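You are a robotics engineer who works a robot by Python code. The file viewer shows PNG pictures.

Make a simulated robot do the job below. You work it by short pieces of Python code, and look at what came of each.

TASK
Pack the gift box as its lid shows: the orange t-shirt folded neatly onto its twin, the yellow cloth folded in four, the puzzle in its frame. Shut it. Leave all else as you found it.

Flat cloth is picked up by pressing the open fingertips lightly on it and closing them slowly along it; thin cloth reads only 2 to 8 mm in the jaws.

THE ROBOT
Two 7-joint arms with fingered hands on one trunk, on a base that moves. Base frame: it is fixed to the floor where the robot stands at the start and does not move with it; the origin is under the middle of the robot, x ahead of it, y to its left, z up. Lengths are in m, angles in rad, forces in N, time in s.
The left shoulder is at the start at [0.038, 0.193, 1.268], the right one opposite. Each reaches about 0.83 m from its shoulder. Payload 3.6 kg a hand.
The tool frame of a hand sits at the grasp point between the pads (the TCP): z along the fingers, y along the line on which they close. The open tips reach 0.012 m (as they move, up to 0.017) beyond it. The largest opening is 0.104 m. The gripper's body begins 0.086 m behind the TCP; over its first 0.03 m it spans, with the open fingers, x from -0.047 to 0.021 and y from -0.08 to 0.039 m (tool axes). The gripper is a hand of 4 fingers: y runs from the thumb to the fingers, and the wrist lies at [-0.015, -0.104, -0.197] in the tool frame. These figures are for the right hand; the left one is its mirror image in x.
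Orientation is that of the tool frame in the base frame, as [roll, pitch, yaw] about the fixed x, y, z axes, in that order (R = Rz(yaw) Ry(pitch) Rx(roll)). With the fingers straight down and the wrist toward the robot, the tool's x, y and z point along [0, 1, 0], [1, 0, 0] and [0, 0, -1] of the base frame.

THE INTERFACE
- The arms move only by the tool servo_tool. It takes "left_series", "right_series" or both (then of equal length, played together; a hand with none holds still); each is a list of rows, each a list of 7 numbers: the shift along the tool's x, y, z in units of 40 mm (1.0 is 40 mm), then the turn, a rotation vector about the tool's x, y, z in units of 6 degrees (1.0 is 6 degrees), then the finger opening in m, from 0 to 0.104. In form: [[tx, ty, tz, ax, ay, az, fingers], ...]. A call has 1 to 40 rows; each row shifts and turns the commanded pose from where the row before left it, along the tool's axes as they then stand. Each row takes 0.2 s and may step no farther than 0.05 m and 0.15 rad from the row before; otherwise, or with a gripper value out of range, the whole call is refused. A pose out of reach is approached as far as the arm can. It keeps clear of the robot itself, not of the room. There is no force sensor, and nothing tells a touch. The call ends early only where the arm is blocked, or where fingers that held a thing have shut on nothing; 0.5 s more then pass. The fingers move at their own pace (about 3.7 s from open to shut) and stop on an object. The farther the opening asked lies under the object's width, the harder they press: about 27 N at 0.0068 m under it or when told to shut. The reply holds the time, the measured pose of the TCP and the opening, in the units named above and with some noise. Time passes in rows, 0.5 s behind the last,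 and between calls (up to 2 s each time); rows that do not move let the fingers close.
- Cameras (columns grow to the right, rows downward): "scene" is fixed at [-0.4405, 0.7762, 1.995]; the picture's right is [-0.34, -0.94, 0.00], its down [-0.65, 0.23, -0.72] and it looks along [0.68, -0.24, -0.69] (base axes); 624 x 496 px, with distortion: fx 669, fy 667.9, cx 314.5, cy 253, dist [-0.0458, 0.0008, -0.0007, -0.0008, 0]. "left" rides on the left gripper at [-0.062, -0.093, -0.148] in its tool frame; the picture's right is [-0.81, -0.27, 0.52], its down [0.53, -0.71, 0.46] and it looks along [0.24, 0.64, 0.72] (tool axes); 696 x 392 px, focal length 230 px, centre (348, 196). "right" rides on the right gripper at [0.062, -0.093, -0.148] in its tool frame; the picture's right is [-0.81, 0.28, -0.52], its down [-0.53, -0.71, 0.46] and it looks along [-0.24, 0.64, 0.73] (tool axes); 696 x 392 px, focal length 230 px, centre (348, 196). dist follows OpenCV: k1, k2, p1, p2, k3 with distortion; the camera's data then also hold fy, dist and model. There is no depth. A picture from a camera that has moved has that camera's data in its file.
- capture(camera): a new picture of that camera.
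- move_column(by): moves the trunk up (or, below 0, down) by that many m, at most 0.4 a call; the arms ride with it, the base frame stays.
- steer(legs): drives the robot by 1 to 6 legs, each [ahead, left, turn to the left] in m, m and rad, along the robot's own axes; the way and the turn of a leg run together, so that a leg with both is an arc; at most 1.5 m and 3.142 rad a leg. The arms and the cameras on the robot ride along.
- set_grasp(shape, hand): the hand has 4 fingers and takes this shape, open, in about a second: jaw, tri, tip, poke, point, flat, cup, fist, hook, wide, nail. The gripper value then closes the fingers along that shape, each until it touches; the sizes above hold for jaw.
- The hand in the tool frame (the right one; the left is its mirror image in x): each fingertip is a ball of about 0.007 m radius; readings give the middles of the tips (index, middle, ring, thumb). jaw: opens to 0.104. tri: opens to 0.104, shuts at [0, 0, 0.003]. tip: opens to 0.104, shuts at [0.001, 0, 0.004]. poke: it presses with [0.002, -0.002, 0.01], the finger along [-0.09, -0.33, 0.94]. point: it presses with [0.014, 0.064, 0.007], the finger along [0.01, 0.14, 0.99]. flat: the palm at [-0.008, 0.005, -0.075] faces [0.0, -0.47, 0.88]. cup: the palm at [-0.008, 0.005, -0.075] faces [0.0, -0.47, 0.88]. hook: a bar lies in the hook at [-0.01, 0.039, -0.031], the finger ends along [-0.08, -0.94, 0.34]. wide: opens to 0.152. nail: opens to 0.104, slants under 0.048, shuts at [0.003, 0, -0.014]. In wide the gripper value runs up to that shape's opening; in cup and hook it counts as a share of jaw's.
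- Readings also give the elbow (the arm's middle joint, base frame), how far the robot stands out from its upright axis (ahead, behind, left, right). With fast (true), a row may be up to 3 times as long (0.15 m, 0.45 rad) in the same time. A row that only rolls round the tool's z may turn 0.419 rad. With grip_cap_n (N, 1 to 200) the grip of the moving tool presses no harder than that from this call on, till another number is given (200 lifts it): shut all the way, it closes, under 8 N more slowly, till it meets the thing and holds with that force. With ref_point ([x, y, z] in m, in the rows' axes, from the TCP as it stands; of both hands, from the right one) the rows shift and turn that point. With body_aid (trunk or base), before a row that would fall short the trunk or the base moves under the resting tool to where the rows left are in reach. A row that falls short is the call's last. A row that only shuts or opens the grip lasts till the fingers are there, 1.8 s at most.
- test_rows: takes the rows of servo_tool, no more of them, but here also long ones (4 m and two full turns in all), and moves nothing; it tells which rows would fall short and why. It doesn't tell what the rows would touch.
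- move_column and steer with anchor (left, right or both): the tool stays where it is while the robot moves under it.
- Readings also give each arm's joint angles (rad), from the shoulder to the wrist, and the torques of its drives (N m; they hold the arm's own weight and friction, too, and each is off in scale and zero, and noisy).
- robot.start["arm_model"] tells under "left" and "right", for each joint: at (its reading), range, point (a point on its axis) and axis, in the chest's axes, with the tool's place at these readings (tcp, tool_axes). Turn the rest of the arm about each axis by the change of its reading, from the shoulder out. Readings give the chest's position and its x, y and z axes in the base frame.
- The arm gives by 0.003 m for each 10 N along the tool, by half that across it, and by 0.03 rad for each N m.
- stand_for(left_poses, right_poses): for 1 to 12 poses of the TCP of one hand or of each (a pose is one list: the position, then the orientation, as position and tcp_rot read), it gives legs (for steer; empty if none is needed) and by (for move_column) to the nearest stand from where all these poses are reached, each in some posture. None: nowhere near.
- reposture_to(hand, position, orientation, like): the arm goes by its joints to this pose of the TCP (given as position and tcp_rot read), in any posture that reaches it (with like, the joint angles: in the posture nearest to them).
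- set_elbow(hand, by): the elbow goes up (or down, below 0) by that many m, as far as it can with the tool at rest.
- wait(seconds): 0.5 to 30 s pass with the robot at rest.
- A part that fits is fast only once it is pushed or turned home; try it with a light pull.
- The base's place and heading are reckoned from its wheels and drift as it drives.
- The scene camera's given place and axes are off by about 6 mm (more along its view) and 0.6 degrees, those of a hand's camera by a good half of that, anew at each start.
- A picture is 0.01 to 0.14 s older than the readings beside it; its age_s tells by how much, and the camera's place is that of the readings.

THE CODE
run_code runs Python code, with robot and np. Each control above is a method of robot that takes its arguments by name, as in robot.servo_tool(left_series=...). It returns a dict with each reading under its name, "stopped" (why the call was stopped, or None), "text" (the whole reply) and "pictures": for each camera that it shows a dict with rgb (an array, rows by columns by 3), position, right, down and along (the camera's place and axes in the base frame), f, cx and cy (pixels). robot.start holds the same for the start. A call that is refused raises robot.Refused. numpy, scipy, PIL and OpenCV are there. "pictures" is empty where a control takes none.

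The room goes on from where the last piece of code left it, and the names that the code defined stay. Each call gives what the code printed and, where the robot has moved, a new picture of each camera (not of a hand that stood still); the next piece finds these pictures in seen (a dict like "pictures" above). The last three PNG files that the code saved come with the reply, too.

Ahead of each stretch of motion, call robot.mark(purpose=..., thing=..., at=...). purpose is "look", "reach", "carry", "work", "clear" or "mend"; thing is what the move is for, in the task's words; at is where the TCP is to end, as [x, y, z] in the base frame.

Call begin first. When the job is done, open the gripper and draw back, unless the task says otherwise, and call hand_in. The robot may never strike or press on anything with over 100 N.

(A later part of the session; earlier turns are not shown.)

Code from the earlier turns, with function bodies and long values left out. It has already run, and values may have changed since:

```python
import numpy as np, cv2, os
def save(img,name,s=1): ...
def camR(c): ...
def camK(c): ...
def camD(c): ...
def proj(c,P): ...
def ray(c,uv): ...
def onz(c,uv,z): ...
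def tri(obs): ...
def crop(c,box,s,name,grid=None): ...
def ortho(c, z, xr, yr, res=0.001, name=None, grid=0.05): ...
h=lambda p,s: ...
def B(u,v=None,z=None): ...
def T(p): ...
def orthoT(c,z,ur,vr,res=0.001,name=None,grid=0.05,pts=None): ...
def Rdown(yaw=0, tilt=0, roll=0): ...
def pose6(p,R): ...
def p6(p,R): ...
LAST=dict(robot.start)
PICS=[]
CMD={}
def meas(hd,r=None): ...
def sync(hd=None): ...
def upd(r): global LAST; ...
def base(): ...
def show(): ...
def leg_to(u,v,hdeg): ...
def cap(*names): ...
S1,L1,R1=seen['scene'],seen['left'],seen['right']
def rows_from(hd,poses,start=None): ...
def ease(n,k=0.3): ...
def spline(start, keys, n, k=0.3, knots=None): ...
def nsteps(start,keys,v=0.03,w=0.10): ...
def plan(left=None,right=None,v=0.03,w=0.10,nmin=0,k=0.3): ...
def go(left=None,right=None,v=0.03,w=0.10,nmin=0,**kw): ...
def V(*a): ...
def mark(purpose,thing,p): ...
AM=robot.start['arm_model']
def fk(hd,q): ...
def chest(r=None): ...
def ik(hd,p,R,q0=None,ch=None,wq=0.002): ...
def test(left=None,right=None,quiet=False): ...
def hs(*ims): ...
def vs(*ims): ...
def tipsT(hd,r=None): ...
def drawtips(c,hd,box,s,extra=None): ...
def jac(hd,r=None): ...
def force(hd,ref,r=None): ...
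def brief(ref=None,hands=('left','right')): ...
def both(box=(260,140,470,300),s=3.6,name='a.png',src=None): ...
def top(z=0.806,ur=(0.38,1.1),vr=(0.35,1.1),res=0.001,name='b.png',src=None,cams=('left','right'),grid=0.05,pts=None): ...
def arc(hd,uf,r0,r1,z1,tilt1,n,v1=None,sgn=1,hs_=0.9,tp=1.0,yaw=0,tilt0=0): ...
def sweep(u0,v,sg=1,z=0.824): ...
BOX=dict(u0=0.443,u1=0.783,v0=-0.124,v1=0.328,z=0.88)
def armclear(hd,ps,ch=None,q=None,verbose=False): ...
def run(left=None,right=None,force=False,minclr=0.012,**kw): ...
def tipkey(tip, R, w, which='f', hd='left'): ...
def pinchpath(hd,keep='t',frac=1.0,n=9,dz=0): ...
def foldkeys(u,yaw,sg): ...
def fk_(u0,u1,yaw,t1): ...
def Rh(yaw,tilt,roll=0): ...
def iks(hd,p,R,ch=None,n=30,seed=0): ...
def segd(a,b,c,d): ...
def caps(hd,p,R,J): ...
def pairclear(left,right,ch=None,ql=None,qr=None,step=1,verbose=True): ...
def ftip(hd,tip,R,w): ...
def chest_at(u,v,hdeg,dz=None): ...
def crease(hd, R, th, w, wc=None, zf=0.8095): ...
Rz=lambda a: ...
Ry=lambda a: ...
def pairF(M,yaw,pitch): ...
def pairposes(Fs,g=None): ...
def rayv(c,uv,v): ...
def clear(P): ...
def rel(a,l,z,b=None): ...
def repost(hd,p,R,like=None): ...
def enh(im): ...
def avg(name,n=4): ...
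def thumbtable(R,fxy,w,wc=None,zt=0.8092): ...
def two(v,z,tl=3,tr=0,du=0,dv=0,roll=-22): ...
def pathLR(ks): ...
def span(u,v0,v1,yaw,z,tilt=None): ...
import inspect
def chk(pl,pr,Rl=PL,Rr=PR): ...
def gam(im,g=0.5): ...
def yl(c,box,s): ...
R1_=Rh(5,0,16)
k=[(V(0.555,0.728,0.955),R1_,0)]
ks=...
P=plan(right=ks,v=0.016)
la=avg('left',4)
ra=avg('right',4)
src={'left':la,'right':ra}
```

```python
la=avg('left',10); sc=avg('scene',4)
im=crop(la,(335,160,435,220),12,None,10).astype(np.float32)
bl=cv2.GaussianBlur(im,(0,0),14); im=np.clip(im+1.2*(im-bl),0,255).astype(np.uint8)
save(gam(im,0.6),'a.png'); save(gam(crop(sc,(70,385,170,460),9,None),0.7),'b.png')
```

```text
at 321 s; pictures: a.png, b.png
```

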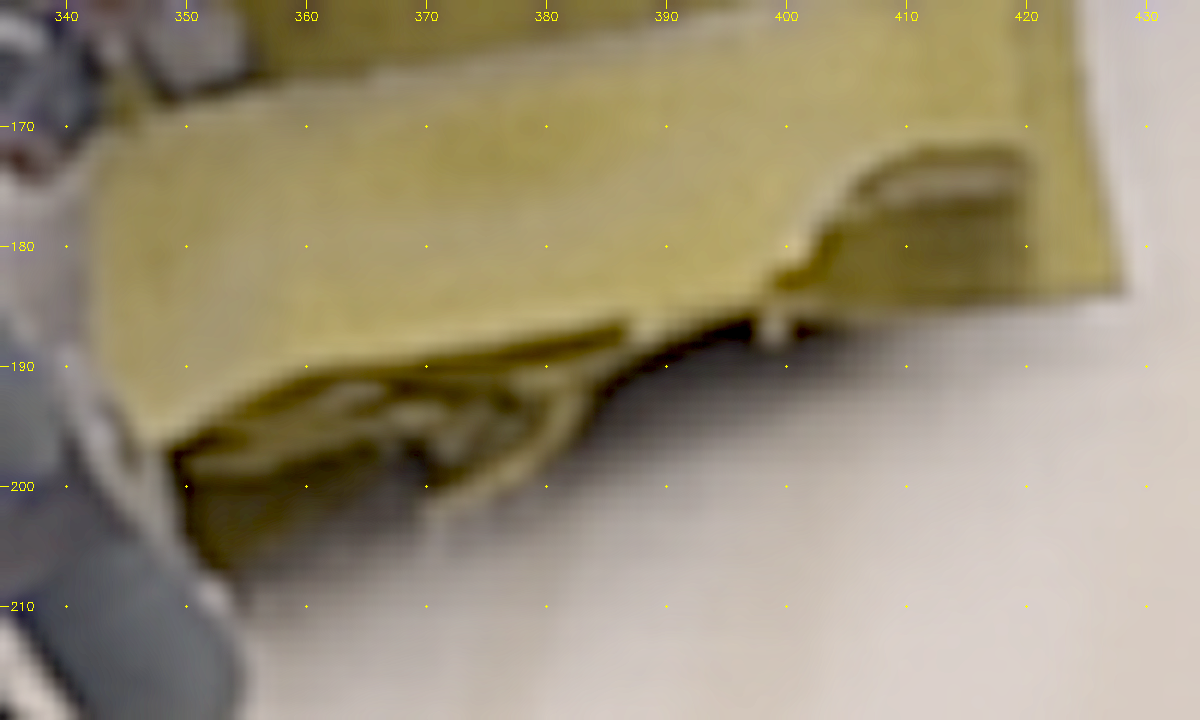

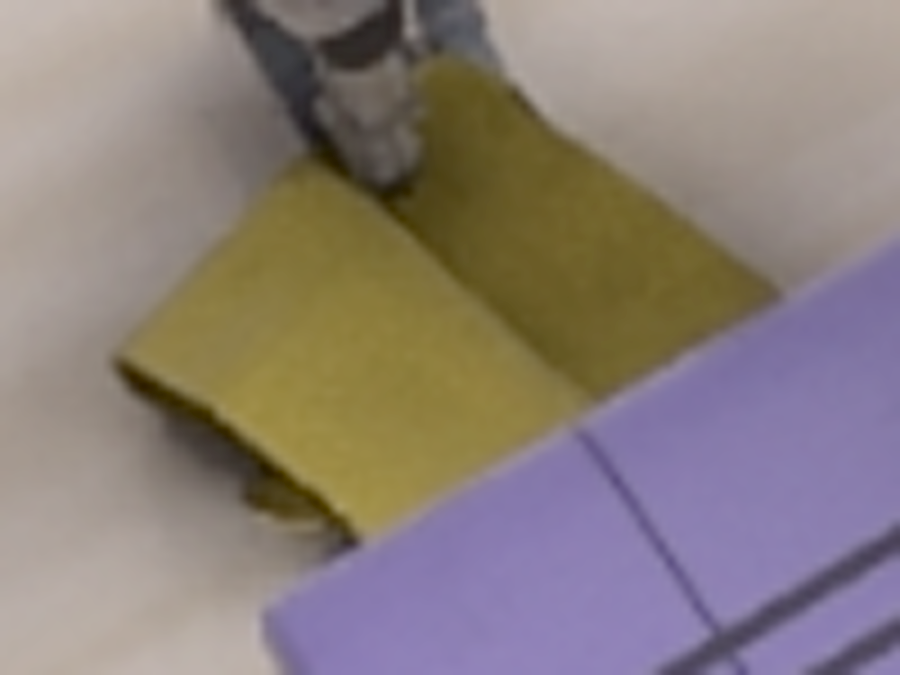

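```python
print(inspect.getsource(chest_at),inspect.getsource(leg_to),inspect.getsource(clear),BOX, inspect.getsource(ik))
print(base())
ch=chest_at(0.16,0.05,0)
ks=[(V(0.50,-0.04,0.945),Rh(-8,-2,10),0),(V(0.56,-0.04,0.905),Rh(-8,-8,10),0),(V(0.67,-0.04,0.885),Rh(-8,-15,8),0),(V(0.715,-0.04,0.832),Rh(-8,-15,6),0)]
print(armclear('right',ks,ch,verbose=True))
print(armclear('left',[(V(0.57,0.24,0.98),Rh(-55,10,0),0)],ch,verbose=True))
m=robot.start['arm_model']['right']; print([j['range'] for j in m['joints']] if 'joints' in m else m.keys())
```

```text
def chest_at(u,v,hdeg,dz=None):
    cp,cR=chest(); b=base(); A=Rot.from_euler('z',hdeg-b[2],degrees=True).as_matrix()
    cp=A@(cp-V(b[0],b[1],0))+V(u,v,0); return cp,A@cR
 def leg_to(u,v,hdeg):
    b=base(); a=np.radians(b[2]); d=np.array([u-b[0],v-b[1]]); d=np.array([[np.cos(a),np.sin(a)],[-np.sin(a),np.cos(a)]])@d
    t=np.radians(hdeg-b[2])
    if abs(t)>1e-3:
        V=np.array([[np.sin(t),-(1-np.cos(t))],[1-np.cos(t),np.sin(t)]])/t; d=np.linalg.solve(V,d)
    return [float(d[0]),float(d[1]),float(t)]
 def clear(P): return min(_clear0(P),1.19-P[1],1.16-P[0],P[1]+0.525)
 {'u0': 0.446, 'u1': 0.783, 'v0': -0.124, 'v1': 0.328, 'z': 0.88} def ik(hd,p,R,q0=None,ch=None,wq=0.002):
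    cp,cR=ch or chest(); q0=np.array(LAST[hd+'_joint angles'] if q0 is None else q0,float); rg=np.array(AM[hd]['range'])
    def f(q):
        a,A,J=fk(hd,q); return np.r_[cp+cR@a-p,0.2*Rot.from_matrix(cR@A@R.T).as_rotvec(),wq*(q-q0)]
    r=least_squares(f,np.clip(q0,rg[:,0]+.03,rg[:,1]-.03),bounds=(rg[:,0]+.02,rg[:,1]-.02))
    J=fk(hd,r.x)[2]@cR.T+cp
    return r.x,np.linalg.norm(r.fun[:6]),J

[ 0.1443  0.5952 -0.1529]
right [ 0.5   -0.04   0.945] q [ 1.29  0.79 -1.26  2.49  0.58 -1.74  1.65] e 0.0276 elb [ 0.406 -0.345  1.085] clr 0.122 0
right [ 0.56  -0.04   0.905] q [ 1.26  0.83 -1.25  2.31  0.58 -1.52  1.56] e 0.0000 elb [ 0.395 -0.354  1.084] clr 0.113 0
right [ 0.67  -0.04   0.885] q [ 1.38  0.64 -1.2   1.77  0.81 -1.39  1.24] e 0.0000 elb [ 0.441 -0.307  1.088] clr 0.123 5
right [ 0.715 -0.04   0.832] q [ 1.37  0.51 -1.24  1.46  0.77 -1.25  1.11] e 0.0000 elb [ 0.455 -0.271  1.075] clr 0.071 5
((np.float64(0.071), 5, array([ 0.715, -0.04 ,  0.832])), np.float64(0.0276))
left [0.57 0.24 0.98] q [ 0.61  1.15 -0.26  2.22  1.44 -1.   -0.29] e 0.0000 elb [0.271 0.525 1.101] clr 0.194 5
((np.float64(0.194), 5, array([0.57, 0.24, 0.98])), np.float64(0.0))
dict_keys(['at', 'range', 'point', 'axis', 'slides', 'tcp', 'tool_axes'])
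at 321 s; pictures: none, as the robot has not moved
```

```python
sc=avg('scene',8)
save(orthoT(sc,0.813,(0.40,0.86),(-0.47,0.08),0.0005,grid=0.05),'a.png')
save(crop(sc,(315,140,385,225),10,None),'b.png')
print(AM['right']['range'],AM['left']['range'])
for i,(n,c,L) in enumerate(PICS):
    if n!='scene':
        p=T(c['position'])
        if p[1]<0.15: print(i,n,p.round(3),(T(c['along'])).round(2),L['t'] if 't' in L else '')
```

```text
[[-1.15192, 2.96706], [-0.40143, 2.56563], [-2.56563, 2.56563], [0.03491, 2.51327], [-2.86234, 2.86234], [-2.00713, 2.00713], [-3.00197, 3.00197]] [[-1.15192, 2.96706], [-0.40143, 2.56563], [-2.56563, 2.56563], [0.03491, 2.51327], [-2.86234, 2.86234], [-2.00713, 2.00713], [-3.00197, 3.00197]]
48 right [0.393 0.149 0.994] [ 0.71  0.01 -0.7 ] 145.4
51 left [0.583 0.113 1.118] [ 0.65  0.24 -0.72] 159.7
52 right [ 0.611 -0.194  1.119] [ 0.71 -0.25 -0.66] 159.7
57 right [ 0.804 -0.307  1.072] [ 0.52 -0.45 -0.73] 162.2
58 right [ 0.809 -0.308  1.009] [ 0.61 -0.38 -0.69] 163.6
59 right [ 0.808 -0.306  0.971] [ 0.61 -0.38 -0.69] 166.9
61 right [ 0.736 -0.271  1.259] [ 0.95 -0.24 -0.18] 170.7
at 321 s; pictures: a.png, b.png
```

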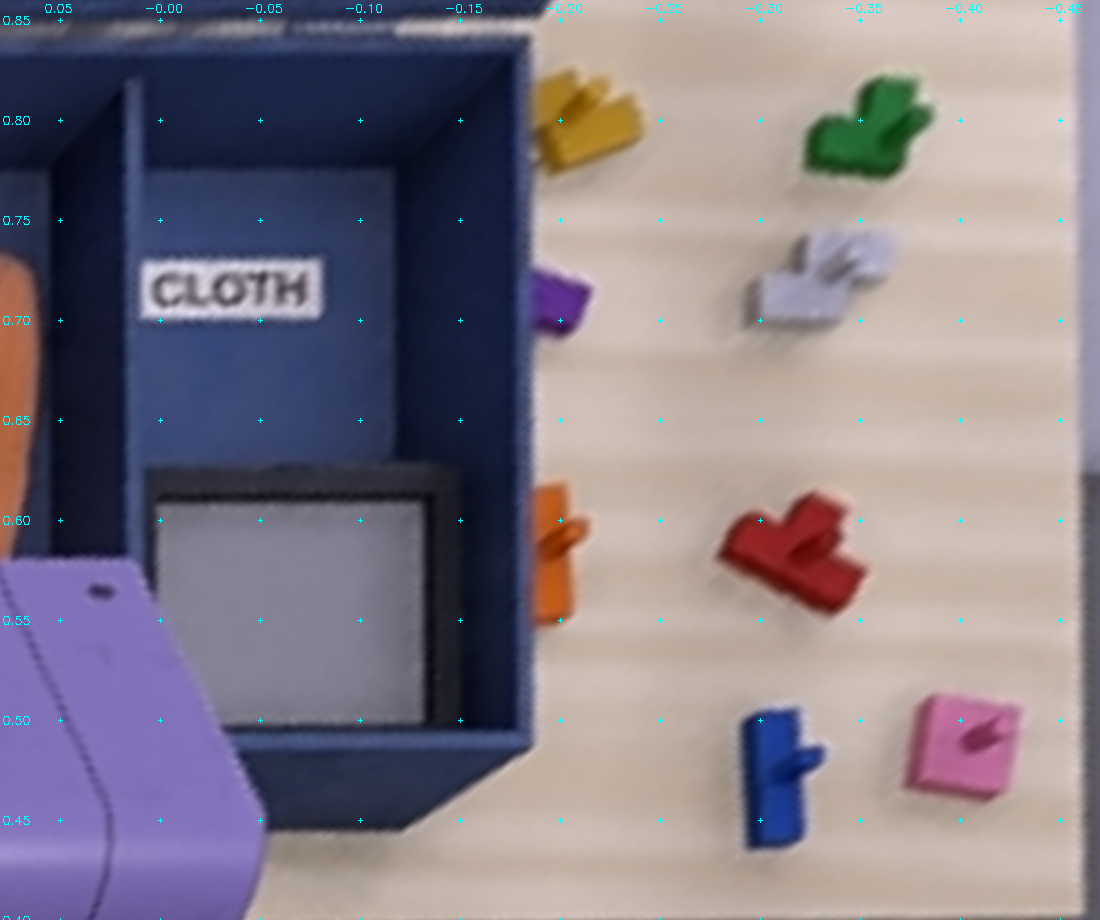

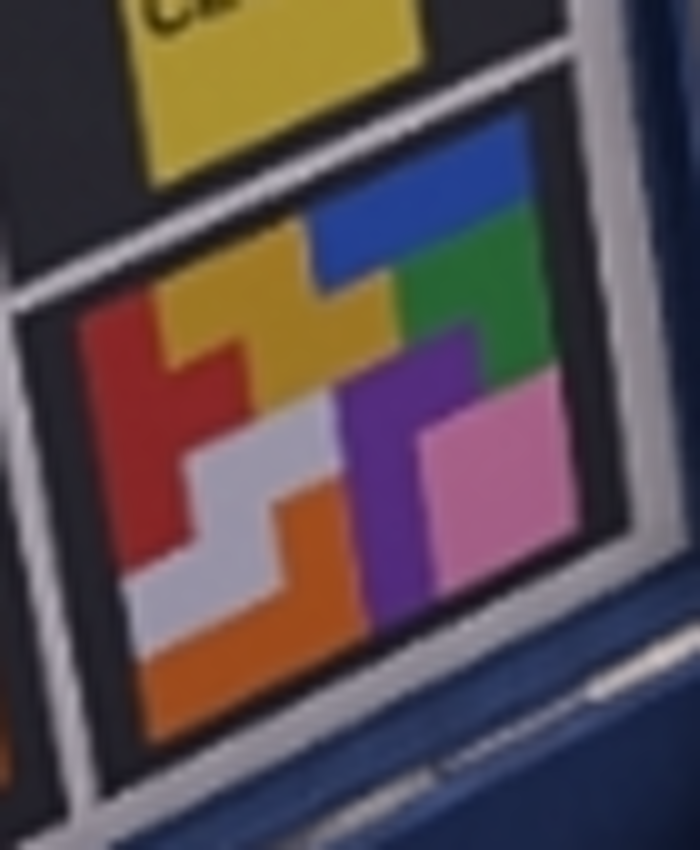

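```python
c52=PICS[52][1]
save(hs(gam(orthoT(c52,0.813,(0.62,0.88),(-0.45,-0.10),0.0005,grid=0.05),0.7)),'a.png')
save(orthoT(S1,0.813,(0.40,0.86),(-0.47,0.08),0.0005,grid=0.05),'b.png')
print(T(S1['position']))
save(PICS[48][1]['rgb'],'c.png')
```

```text
[-0.1821  0.8737  1.995 ]
at 321 s; pictures: a.png, b.png, c.png
```

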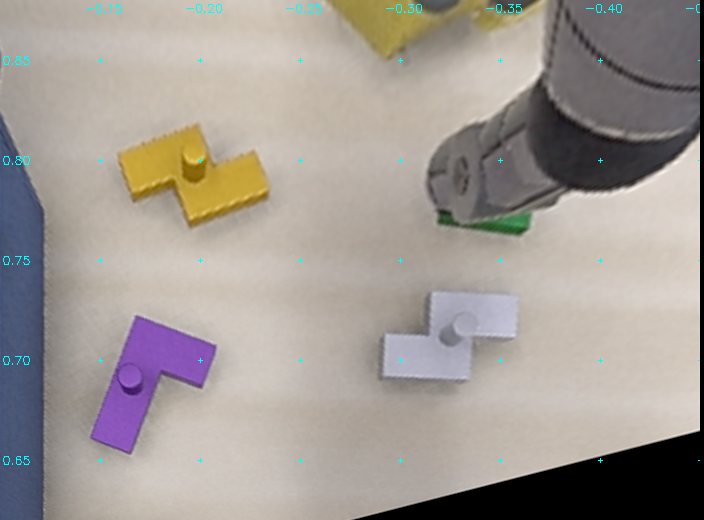

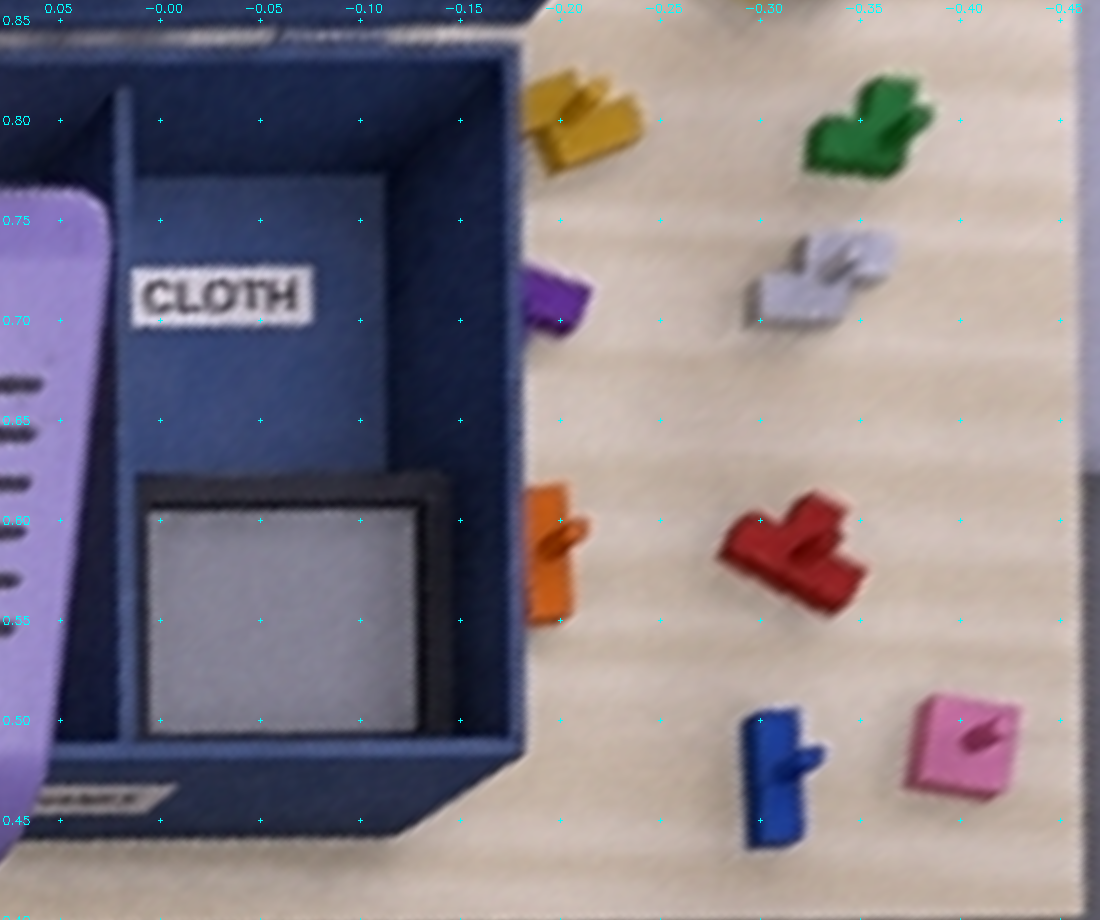

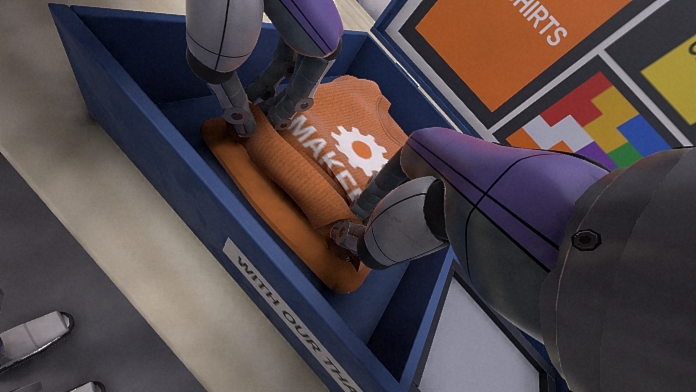

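```python
RC=Rh(-3,-2,12)
ks=[(V(0.665,0.728,0.875),Rh(5,-16,9),0),(V(0.61,0.70,0.95),Rh(3,-8,12),0),(V(0.525,0.60,0.962),RC,0)]
kl=[(V(0.56,0.875,0.95),Rh(-55,10,0),0.028),(V(0.55,0.85,0.98),Rh(-55,10,0),0.028)]
P=plan(left=kl,right=ks,v=0.025)
print(len(P['right']),armclear('right',P['right'][::3]+[P['right'][-1]],verbose=True))
print(pairclear(P['left'],P['right'],step=3,verbose=False)[0])
kw={hd+'_series':rows_from(hd,P[hd]) for hd in P}
print(robot.test_rows(**kw)['text'])
```

```text
right [0.69  0.731 0.834] q [ 1.5  -0.16 -1.34  0.8   0.87 -1.21  0.93] e 0.0000 elb [0.473 0.48  1.099] clr 0.152 5
right [0.671 0.729 0.866] q [ 1.49 -0.02 -1.33  1.14  0.81 -1.3   1.11] e 0.0000 elb [0.478 0.437 1.092] clr 0.181 0
right [0.637 0.717 0.923] q [ 1.5   0.12 -1.31  1.55  0.73 -1.45  1.32] e 0.0000 elb [0.481 0.391 1.095] clr 0.166 0
right [0.599 0.691 0.953] q [ 1.48  0.24 -1.3   1.87  0.66 -1.58  1.48] e 0.0000 elb [0.475 0.354 1.091] clr 0.155 0
right [0.556 0.644 0.96 ] q [ 1.44  0.39 -1.31  2.16  0.58 -1.7   1.61] e 0.0000 elb [0.46  0.31  1.083] clr 0.145 0
right [0.528 0.605 0.962] q [ 1.4   0.51 -1.32  2.35  0.53 -1.76  1.67] e 0.0000 elb [0.443 0.275 1.08 ] clr 0.142 0
right [0.525 0.6   0.962] q [ 1.39  0.52 -1.32  2.37  0.53 -1.77  1.68] e 0.0000 elb [0.44  0.271 1.08 ] clr 0.142 0
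17 ((np.float64(0.142), 0, array([0.525, 0.6  , 0.962])), np.float64(0.0))
0.096
every row is in reach
left fingertips at the last pose, as now bent (base frame): [[0.277, 0.96, 0.98], [0.287, 0.973, 0.98], [0.297, 0.986, 0.984], [0.247, 0.99, 0.973]]
right fingertips at the last pose, as now bent (base frame): [[0.327, 0.741, 0.959], [0.328, 0.724, 0.955], [0.328, 0.707, 0.955], [0.314, 0.732, 0.961]]
at 321 s; pictures: scene
```

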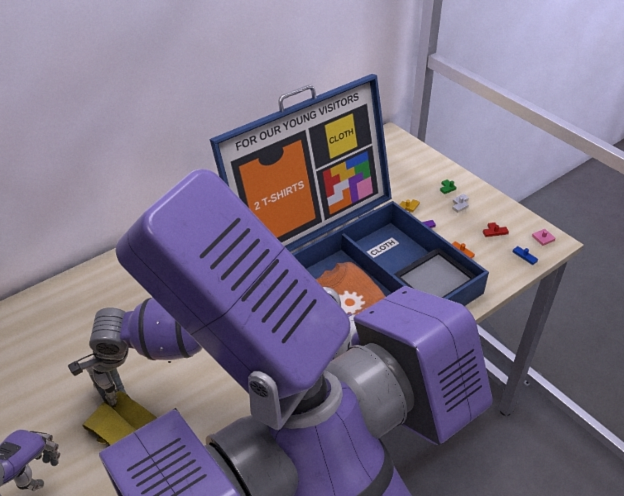

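```python
mark('carry','yellow cloth',V(0.525,0.60,0.962))
run(**P)
brief(); print(T(LAST['right_elbow']),T(LAST['left_elbow']),LAST['stands out'])
l,r_=cap('left','right')
save(hs(gam(crop(l,(340,0,500,200),4.5,None,10),0.7),gam(crop(r_,(230,175,400,365),4.7,None,10),0.6)),'a.png')
```

```text
left [0.5501 0.8502 0.9802] err [0.1 0.2 0.2] w 0.0254 F  tipz [0.9726 0.9728 0.9769 0.9668]
right [0.5245 0.6002 0.9624] err [-0.5  0.2  0.4] w 0.0038 F  tipz [0.9523 0.9486 0.9479 0.9552]
[0.4582 0.2625 1.124 ] [0.2244 1.098  1.184 ] [0.46, 0.26, 0.57, 0.39]
at 326 s; pictures: scene, right, left, a.png
```

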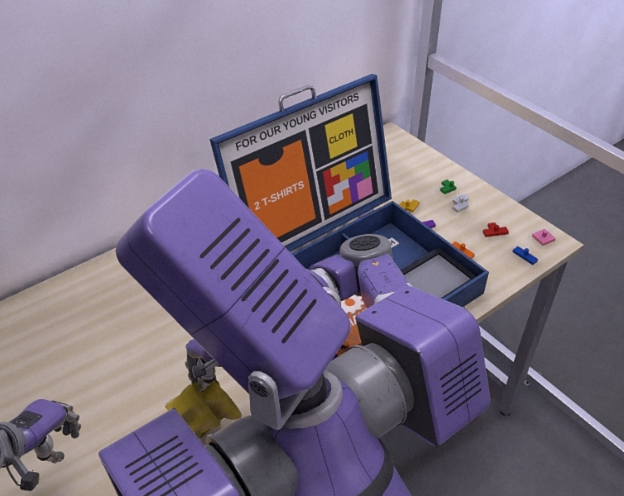

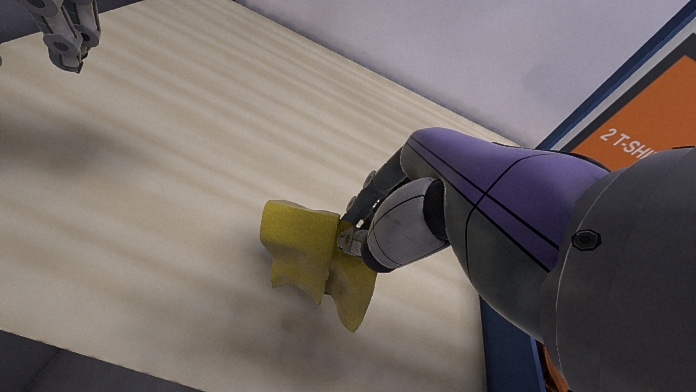

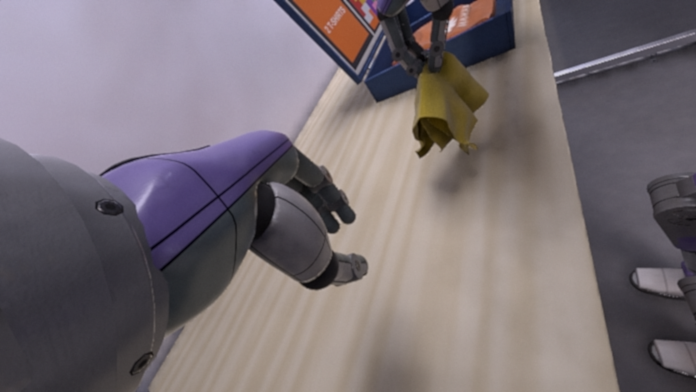

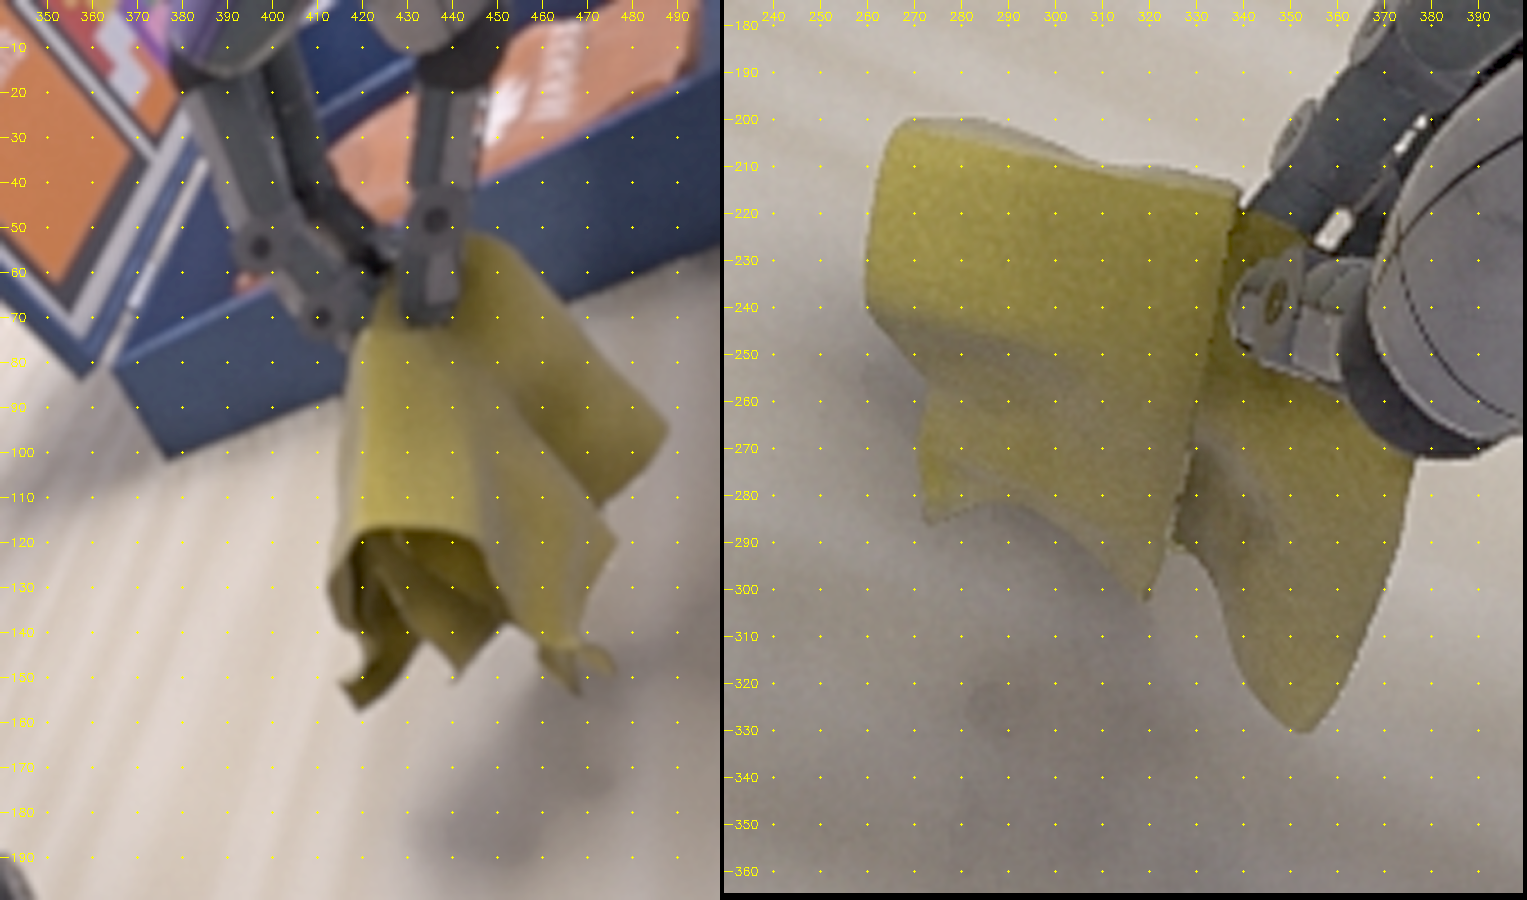

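```python
l1=leg_to(-0.01,0.46,0.0)
mark('carry','yellow cloth',V(0.371,0.045,0.962))
upd(robot.steer(legs=[l1,[0,-0.42,0]])); sync(); print(LAST['stopped'],base(),CMD,LAST['right_width'])
l,r_=cap('left','right')
top(0.879,(0.38,0.85),(-0.2,0.40),0.001,'b.png',src={'left':l,'right':r_},grid=0.05,pts=[(0.446,-0.124),(0.446,0.328),(0.783,-0.124),(0.783,0.328)])
```

```text
None [-0.0114  0.0417  0.5346] {'left': [array([0.3939, 0.3006, 0.9802]), array([[ 0.8096,  0.5776,  0.1048],
       [ 0.587 , -0.7981, -0.1361],
       [ 0.005 ,  0.1717, -0.9851]]), 0.028], 'right': [array([0.3716, 0.0501, 0.9623]), array([[ 0.0415,  0.9987, -0.0286],
       [ 0.9765, -0.0345,  0.2126],
       [ 0.2114, -0.0367, -0.9767]]), 0.0]} 0.0038
at 332 s; pictures: scene, right, left, b.png
```

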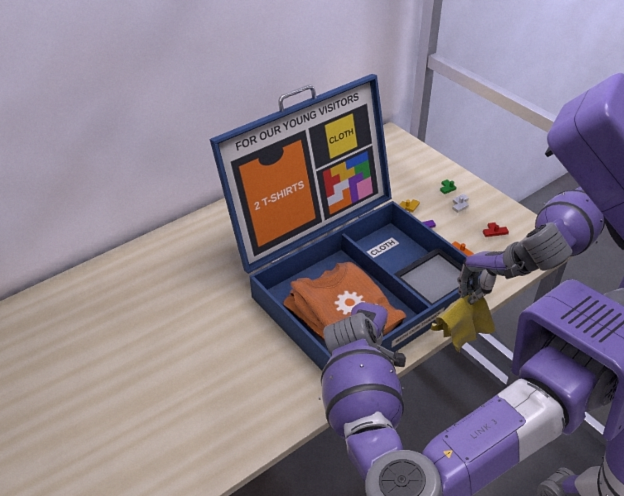

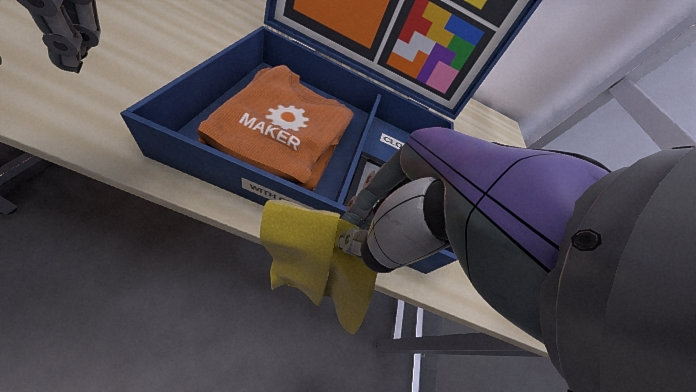

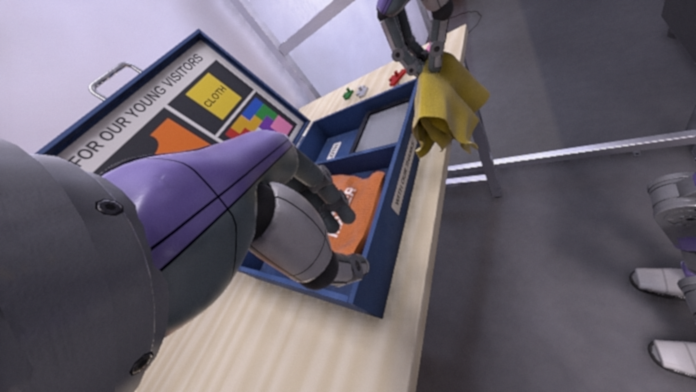

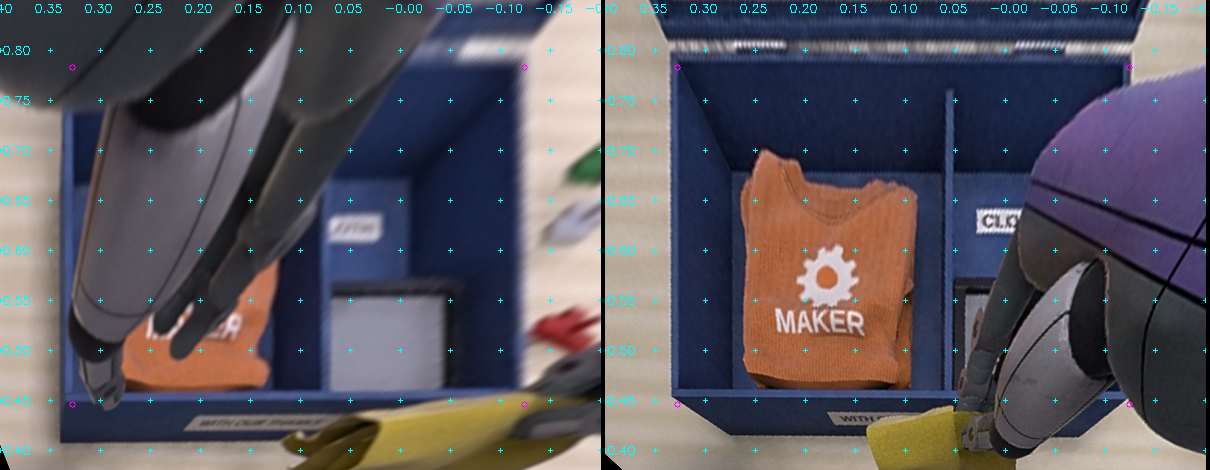

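```python
BOX.update(u0=0.454,u1=0.791,v0=-0.12,v1=0.335)
PK=dict(yellow=((0.802,-0.192),-20),white=((0.72,-0.322),0),purple=((0.697,-0.162),20),green=((0.795,-0.345),98),red=((0.592,-0.312),-62),blue=((0.478,-0.30),90),pink=((0.492,-0.396),8),orange=((0.592,-0.183),-90))
CELLS=dict(red=[(0,0),(1,0),(1,1),(2,0)],yellow=[(0,1),(0,2),(1,2),(1,3)],blue=[(0,3),(0,4),(0,5)],green=[(1,4),(1,5),(2,5)],white=[(2,1),(2,2),(3,0),(3,1)],purple=[(2,3),(2,4),(3,3),(4,3)],orange=[(3,2),(4,0),(4,1),(4,2)],pink=[(3,4),(3,5),(4,4),(4,5)])
def tgt(nm,u0=0.59,v0=0.036,c=0.022):
    a=np.array(CELLS[nm]).mean(0); return V(u0-c*(a[0]+.5),v0-c*(a[1]+.5),0)
q00=np.array(LAST['right_joint angles'])
def yawrange(p,ch,tilt=0):
    ok=[]; 
    for ys in (range(20,121,10),range(10,-61,-10)):
        q=q00
        for y in ys:
            q,e,J=ik('right',p,Rh(y,tilt,0),q,ch)
            if e<0.001 and abs(q[5])<1.95 and q[3]<2.46 and q[3]>0.25 and J[3][1]>-0.46: ok.append(y)
    return (min(ok),max(ok),len(ok)) if ok else None
for bu in (0.10,0.14,0.18):
    ch=chest_at(bu,0.04,0); print('base',bu)
    for nm,((u,v),rot) in PK.items():
        t=tgt(nm); print('  ',nm,rot,'pick',yawrange(V(u,v,0.82),ch),'lift',yawrange(V(u,v,0.90),ch),'place',yawrange(V(t[0],t[1],0.90),ch))
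```

```text
base 0.1
   yellow -20 pick (-40, 20, 7) lift (-60, 40, 11) place (-30, 120, 16)
   white 0 pick (-60, 40, 11) lift (-60, 60, 13) place (-20, 120, 15)
   purple 20 pick (-60, 80, 15) lift (-60, 100, 17) place (-30, 120, 16)
   green 98 pick None lift (-60, 10, 8) place (-40, 120, 17)
   red -62 pick (-60, 120, 19) lift (-60, 120, 19) place (-30, 120, 16)
   blue 90 pick (-60, 120, 12) lift (-60, 120, 7) place (-40, 120, 17)
   pink 8 pick (-60, 120, 9) lift (80, 120, 5) place (-30, 120, 16)
   orange -90 pick (-60, 120, 19) lift (-60, 120, 19) place (-20, 120, 15)
base 0.14
   yellow -20 pick (-60, 50, 12) lift (-60, 60, 13) place (-30, 120, 16)
   white 0 pick (-60, 60, 13) lift (-60, 80, 15) place (-10, 120, 14)
   purple 20 pick (-60, 110, 18) lift (-60, 120, 19) place (-20, 120, 15)
   green 98 pick (-60, 20, 9) lift (-60, 30, 10) place (-30, 120, 16)
   red -62 pick (-60, 120, 19) lift (-60, 120, 15) place (-20, 120, 15)
   blue 90 pick (-60, 120, 9) lift (-60, 120, 3) place (-30, 120, 16)
   pink 8 pick (80, 120, 5) lift (100, 120, 3) place (-20, 120, 11)
   orange -90 pick (-60, 120, 19) lift (-60, 120, 19) place (-10, 120, 14)
base 0.18
   yellow -20 pick (-60, 70, 14) lift (-60, 80, 15) place (-20, 120, 15)
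   white 0 pick (-60, 80, 15) lift (-60, 100, 17) place (-10, 120, 14)
   purple 20 pick (-60, 120, 19) lift (-60, 120, 19) place (50, 120, 8)
   green 98 pick (-60, 40, 11) lift (-60, 50, 12) place (-20, 120, 13)
   red -62 pick (-60, 120, 19) lift (-60, 120, 10) place (-10, 120, 14)
   blue 90 pick (-60, 120, 11) lift (10, 120, 12) place (-20, 120, 15)
   pink 8 pick (100, 120, 3) lift (-30, 50, 9) place (60, 120, 7)
   orange -90 pick (-60, 120, 19) lift (-50, 120, 18) place (60, 120, 7)
at 332 s; pictures: none, as the robot has not moved
```

```python
ks=[(V(0.392,-0.005,0.955),Rh(-6,-2,12),0),(V(0.415,-0.034,0.942),Rh(-8,-4,11),0),(V(0.47,-0.036,0.915),Rh(-8,-8,10),0)]
P=plan(right=ks,v=0.018)
print(len(P['right']),armclear('right',P['right'][::3]+[P['right'][-1]],verbose=True))
mark('carry','yellow cloth',ks[-1][0])
run(**P)
brief(None,('right',)); print(T(LAST['right_elbow']),LAST['stands out'])
l,r_=cap('left','right')
save(hs(gam(crop(l,(320,0,480,160),5,None,10),0.7),gam(crop(r_,(200,175,400,392),3.7,None,10),0.6)),'a.png')
```

```text
right [0.372 0.046 0.962] q [ 1.58  0.57 -1.49  2.38  0.61 -1.66  1.82] e 0.0000 elb [ 0.307 -0.292  1.124] clr 0.175 0
right [0.384 0.011 0.958] q [ 1.57  0.69 -1.48  2.4   0.6  -1.61  1.8 ] e 0.0000 elb [ 0.288 -0.325  1.13 ] clr 0.142 0
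right [ 0.408 -0.03   0.946] q [ 1.56  0.82 -1.47  2.35  0.64 -1.5   1.72] e 0.0000 elb [ 0.265 -0.357  1.138] clr 0.110 0
right [ 0.445 -0.036  0.927] q [ 1.56  0.79 -1.47  2.16  0.71 -1.4   1.62] e 0.0000 elb [ 0.271 -0.35   1.137] clr 0.117 0
right [ 0.47  -0.036  0.915] q [ 1.57  0.75 -1.46  2.03  0.75 -1.34  1.55] e 0.0000 elb [ 0.278 -0.341  1.135] clr 0.126 0
right [ 0.47  -0.036  0.915] q [ 1.57  0.75 -1.46  2.03  0.75 -1.34  1.55] e 0.0000 elb [ 0.278 -0.341  1.135] clr 0.126 0
13 ((np.float64(0.11), 0, array([ 0.408, -0.03 ,  0.946])), np.float64(0.0))
right [ 0.4703 -0.0351  0.9149] err [ 0.3  0.9 -0.1] w 0.0038 F  tipz [0.9033 0.9006 0.9011 0.9079]
[ 0.277 -0.341  1.132] [0.53, 0.26, 0.57, 0.45]
at 336 s; pictures: scene, right, a.png
```

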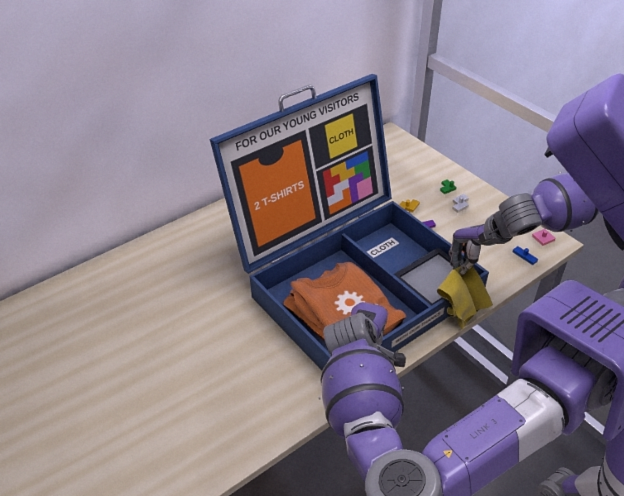

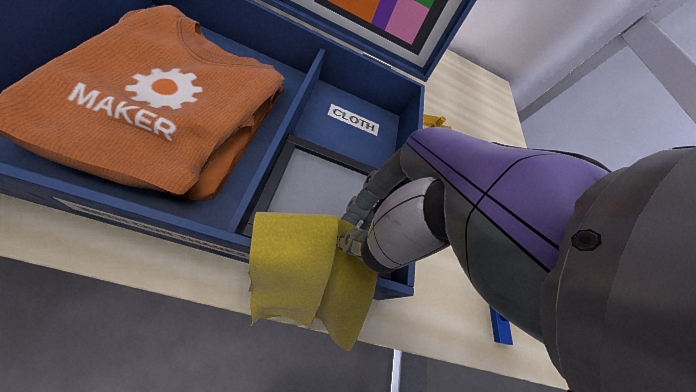

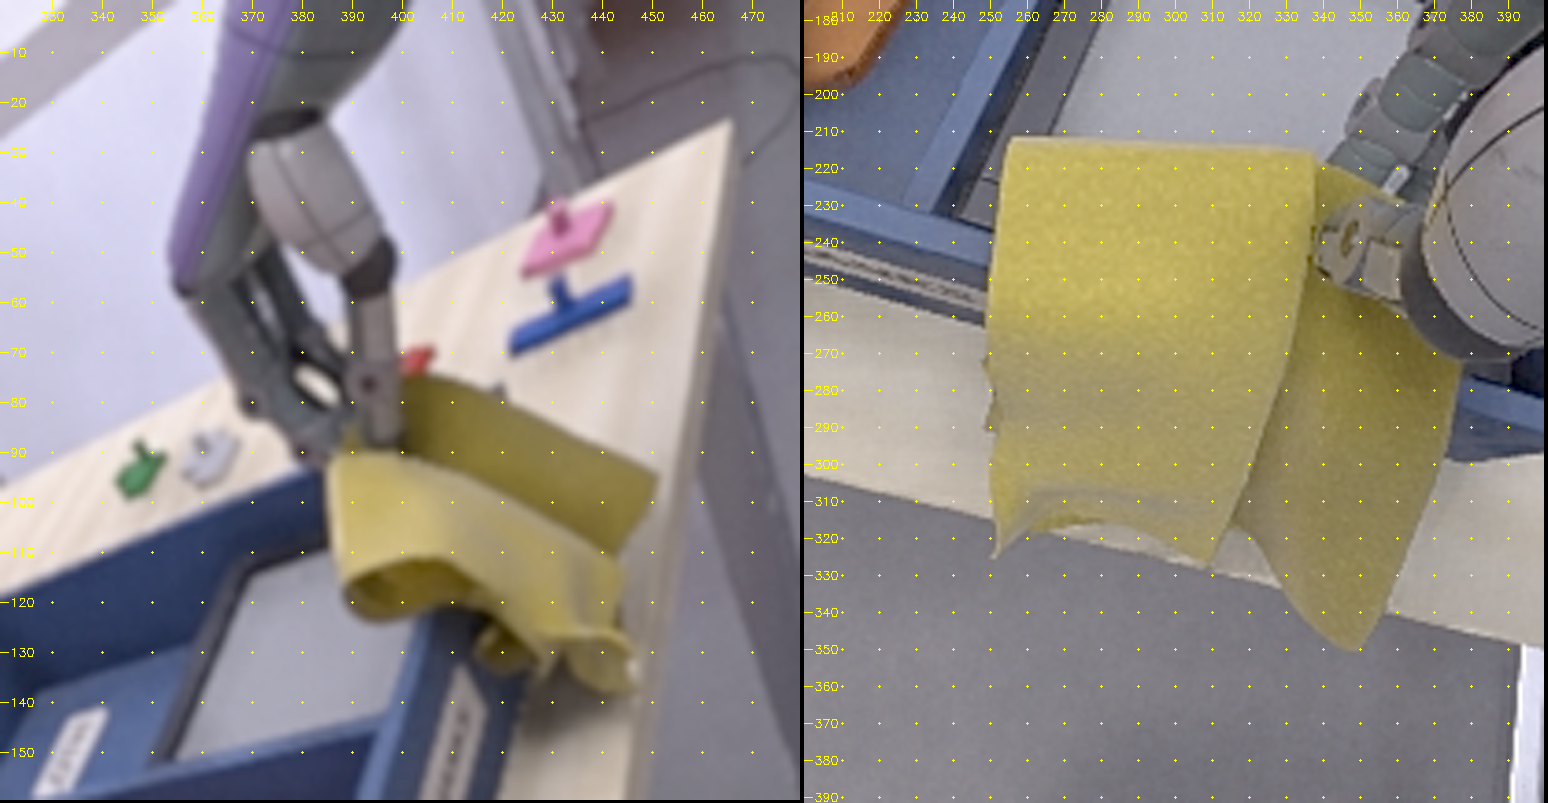

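```python
mark('carry','yellow cloth',V(0.606,-0.036,0.915))
upd(robot.steer(legs=[leg_to(0.125,0.04,0.0)])); sync(); print(LAST['stopped'],base(),CMD,LAST['right_width'])
l,r_=avg('left',4),avg('right',4)
save(hs(gam(crop(l,(350,50,480,180),6,None,10),0.7),gam(crop(r_,(200,175,400,392),3.7,None,10),0.6)),'a.png')
top(0.86,(0.42,0.82),(-0.16,0.10),0.0006,'b.png',src={'left':l,'right':r_},grid=0.02)
```

```text
None [ 0.1218  0.0394 -0.3821] {'left': [array([0.5313, 0.2945, 0.9802]), array([[ 0.8166,  0.5677,  0.1043],
       [ 0.5772, -0.8047, -0.139 ],
       [ 0.005 ,  0.1737, -0.9848]]), 0.028], 'right': [array([ 0.6032, -0.0428,  0.9158]), array([[ 0.1711,  0.9789, -0.112 ],
       [ 0.9708, -0.1481,  0.1888],
       [ 0.1682, -0.1411, -0.9756]]), 0.0]} 0.0038
at 337 s; pictures: scene, right, left, a.png, b.png
```

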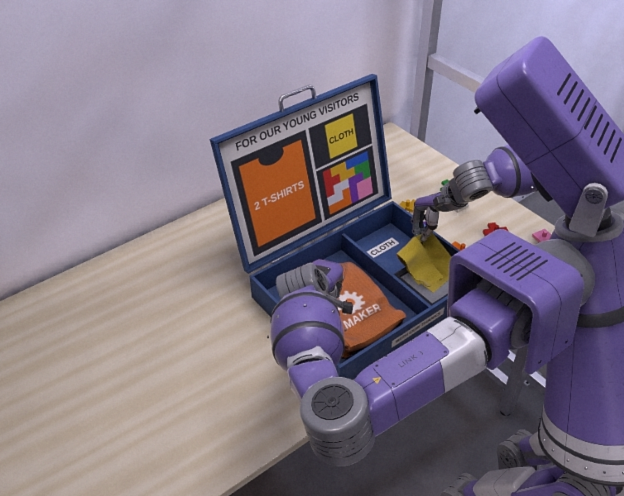

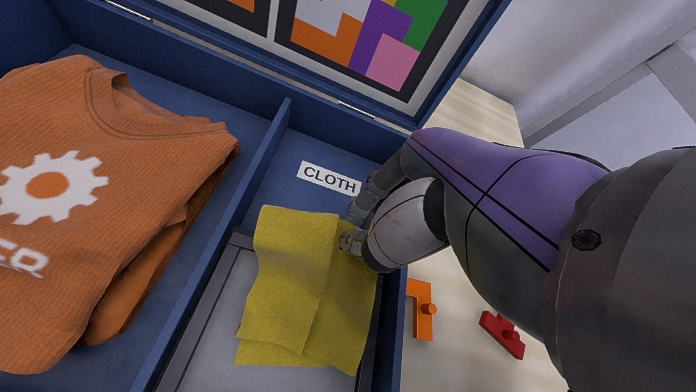

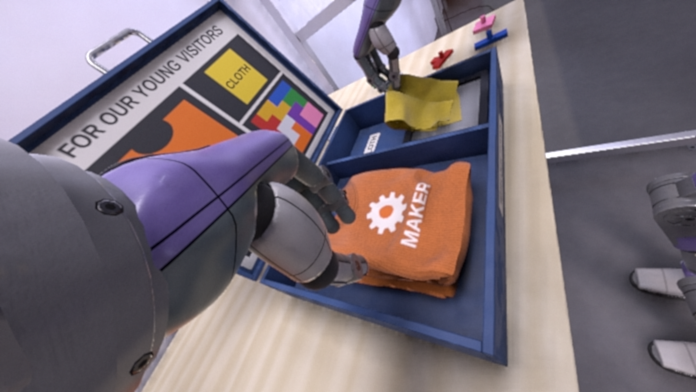

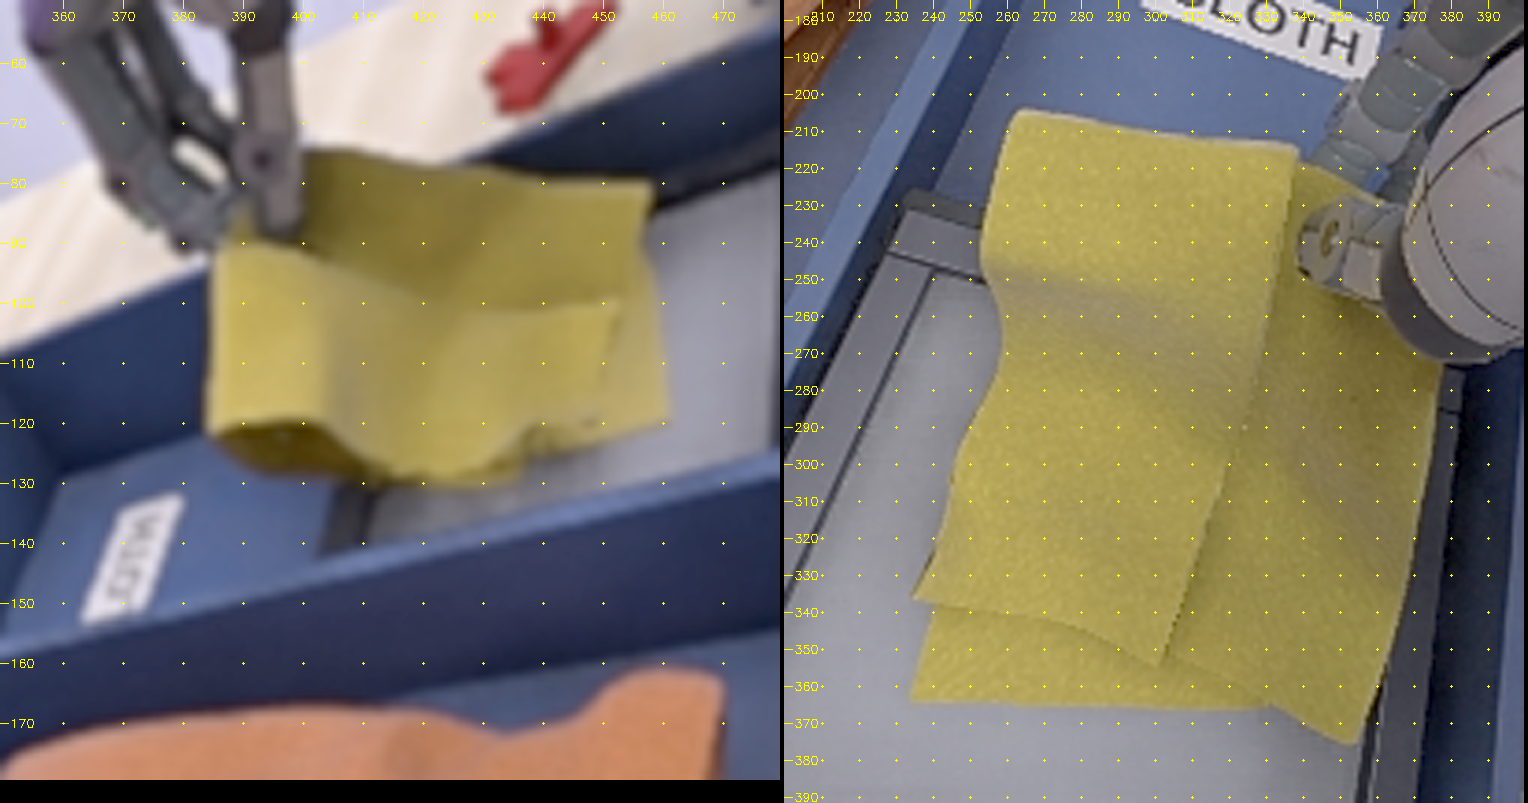

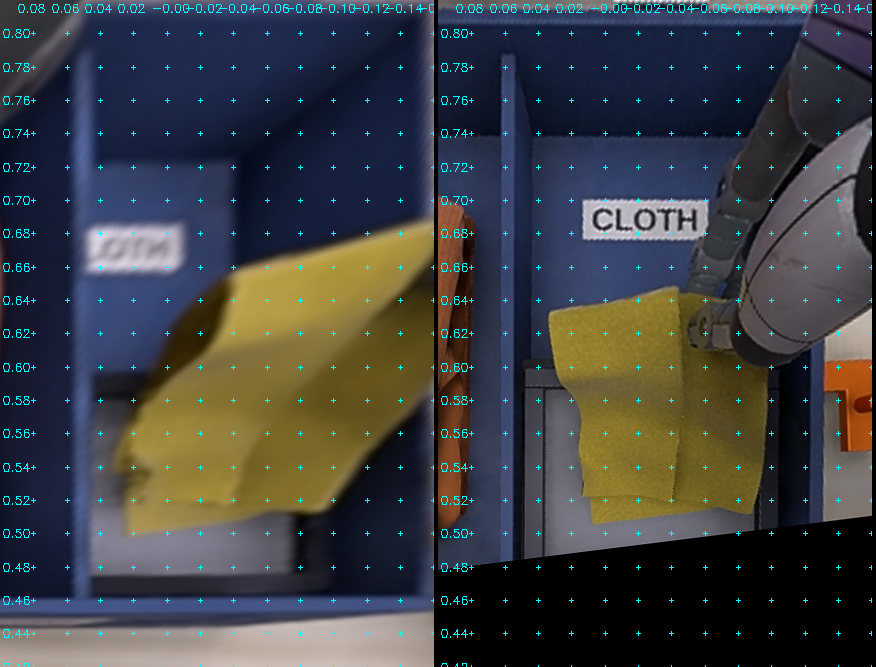

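```python
la=avg('left',12); sc=avg('scene',6)
def sharp(im,s,k=1.2):
    im=im.astype(np.float32); return np.clip(im+k*(im-cv2.GaussianBlur(im,(0,0),s)),0,255).astype(np.uint8)
save(gam(sharp(crop(la,(378,100,468,140),14,None,10),16),0.7),'a.png'); save(gam(sharp(crop(sc,(385,225,460,300),11,None,10),11,0.8),0.7),'b.png')
for uv in [(461,120),(436,129),(434,131),(451,120)]: print(uv,T(onz(la,uv,0.85)).round(3))
```

```text
(461, 120) [[0.503 0.012 0.85 ]]
(436, 129) [[0.542 0.018 0.85 ]]
(434, 131) [[0.545 0.022 0.85 ]]
(451, 120) [[0.519 0.005 0.85 ]]
at 337 s; pictures: a.png, b.png
```

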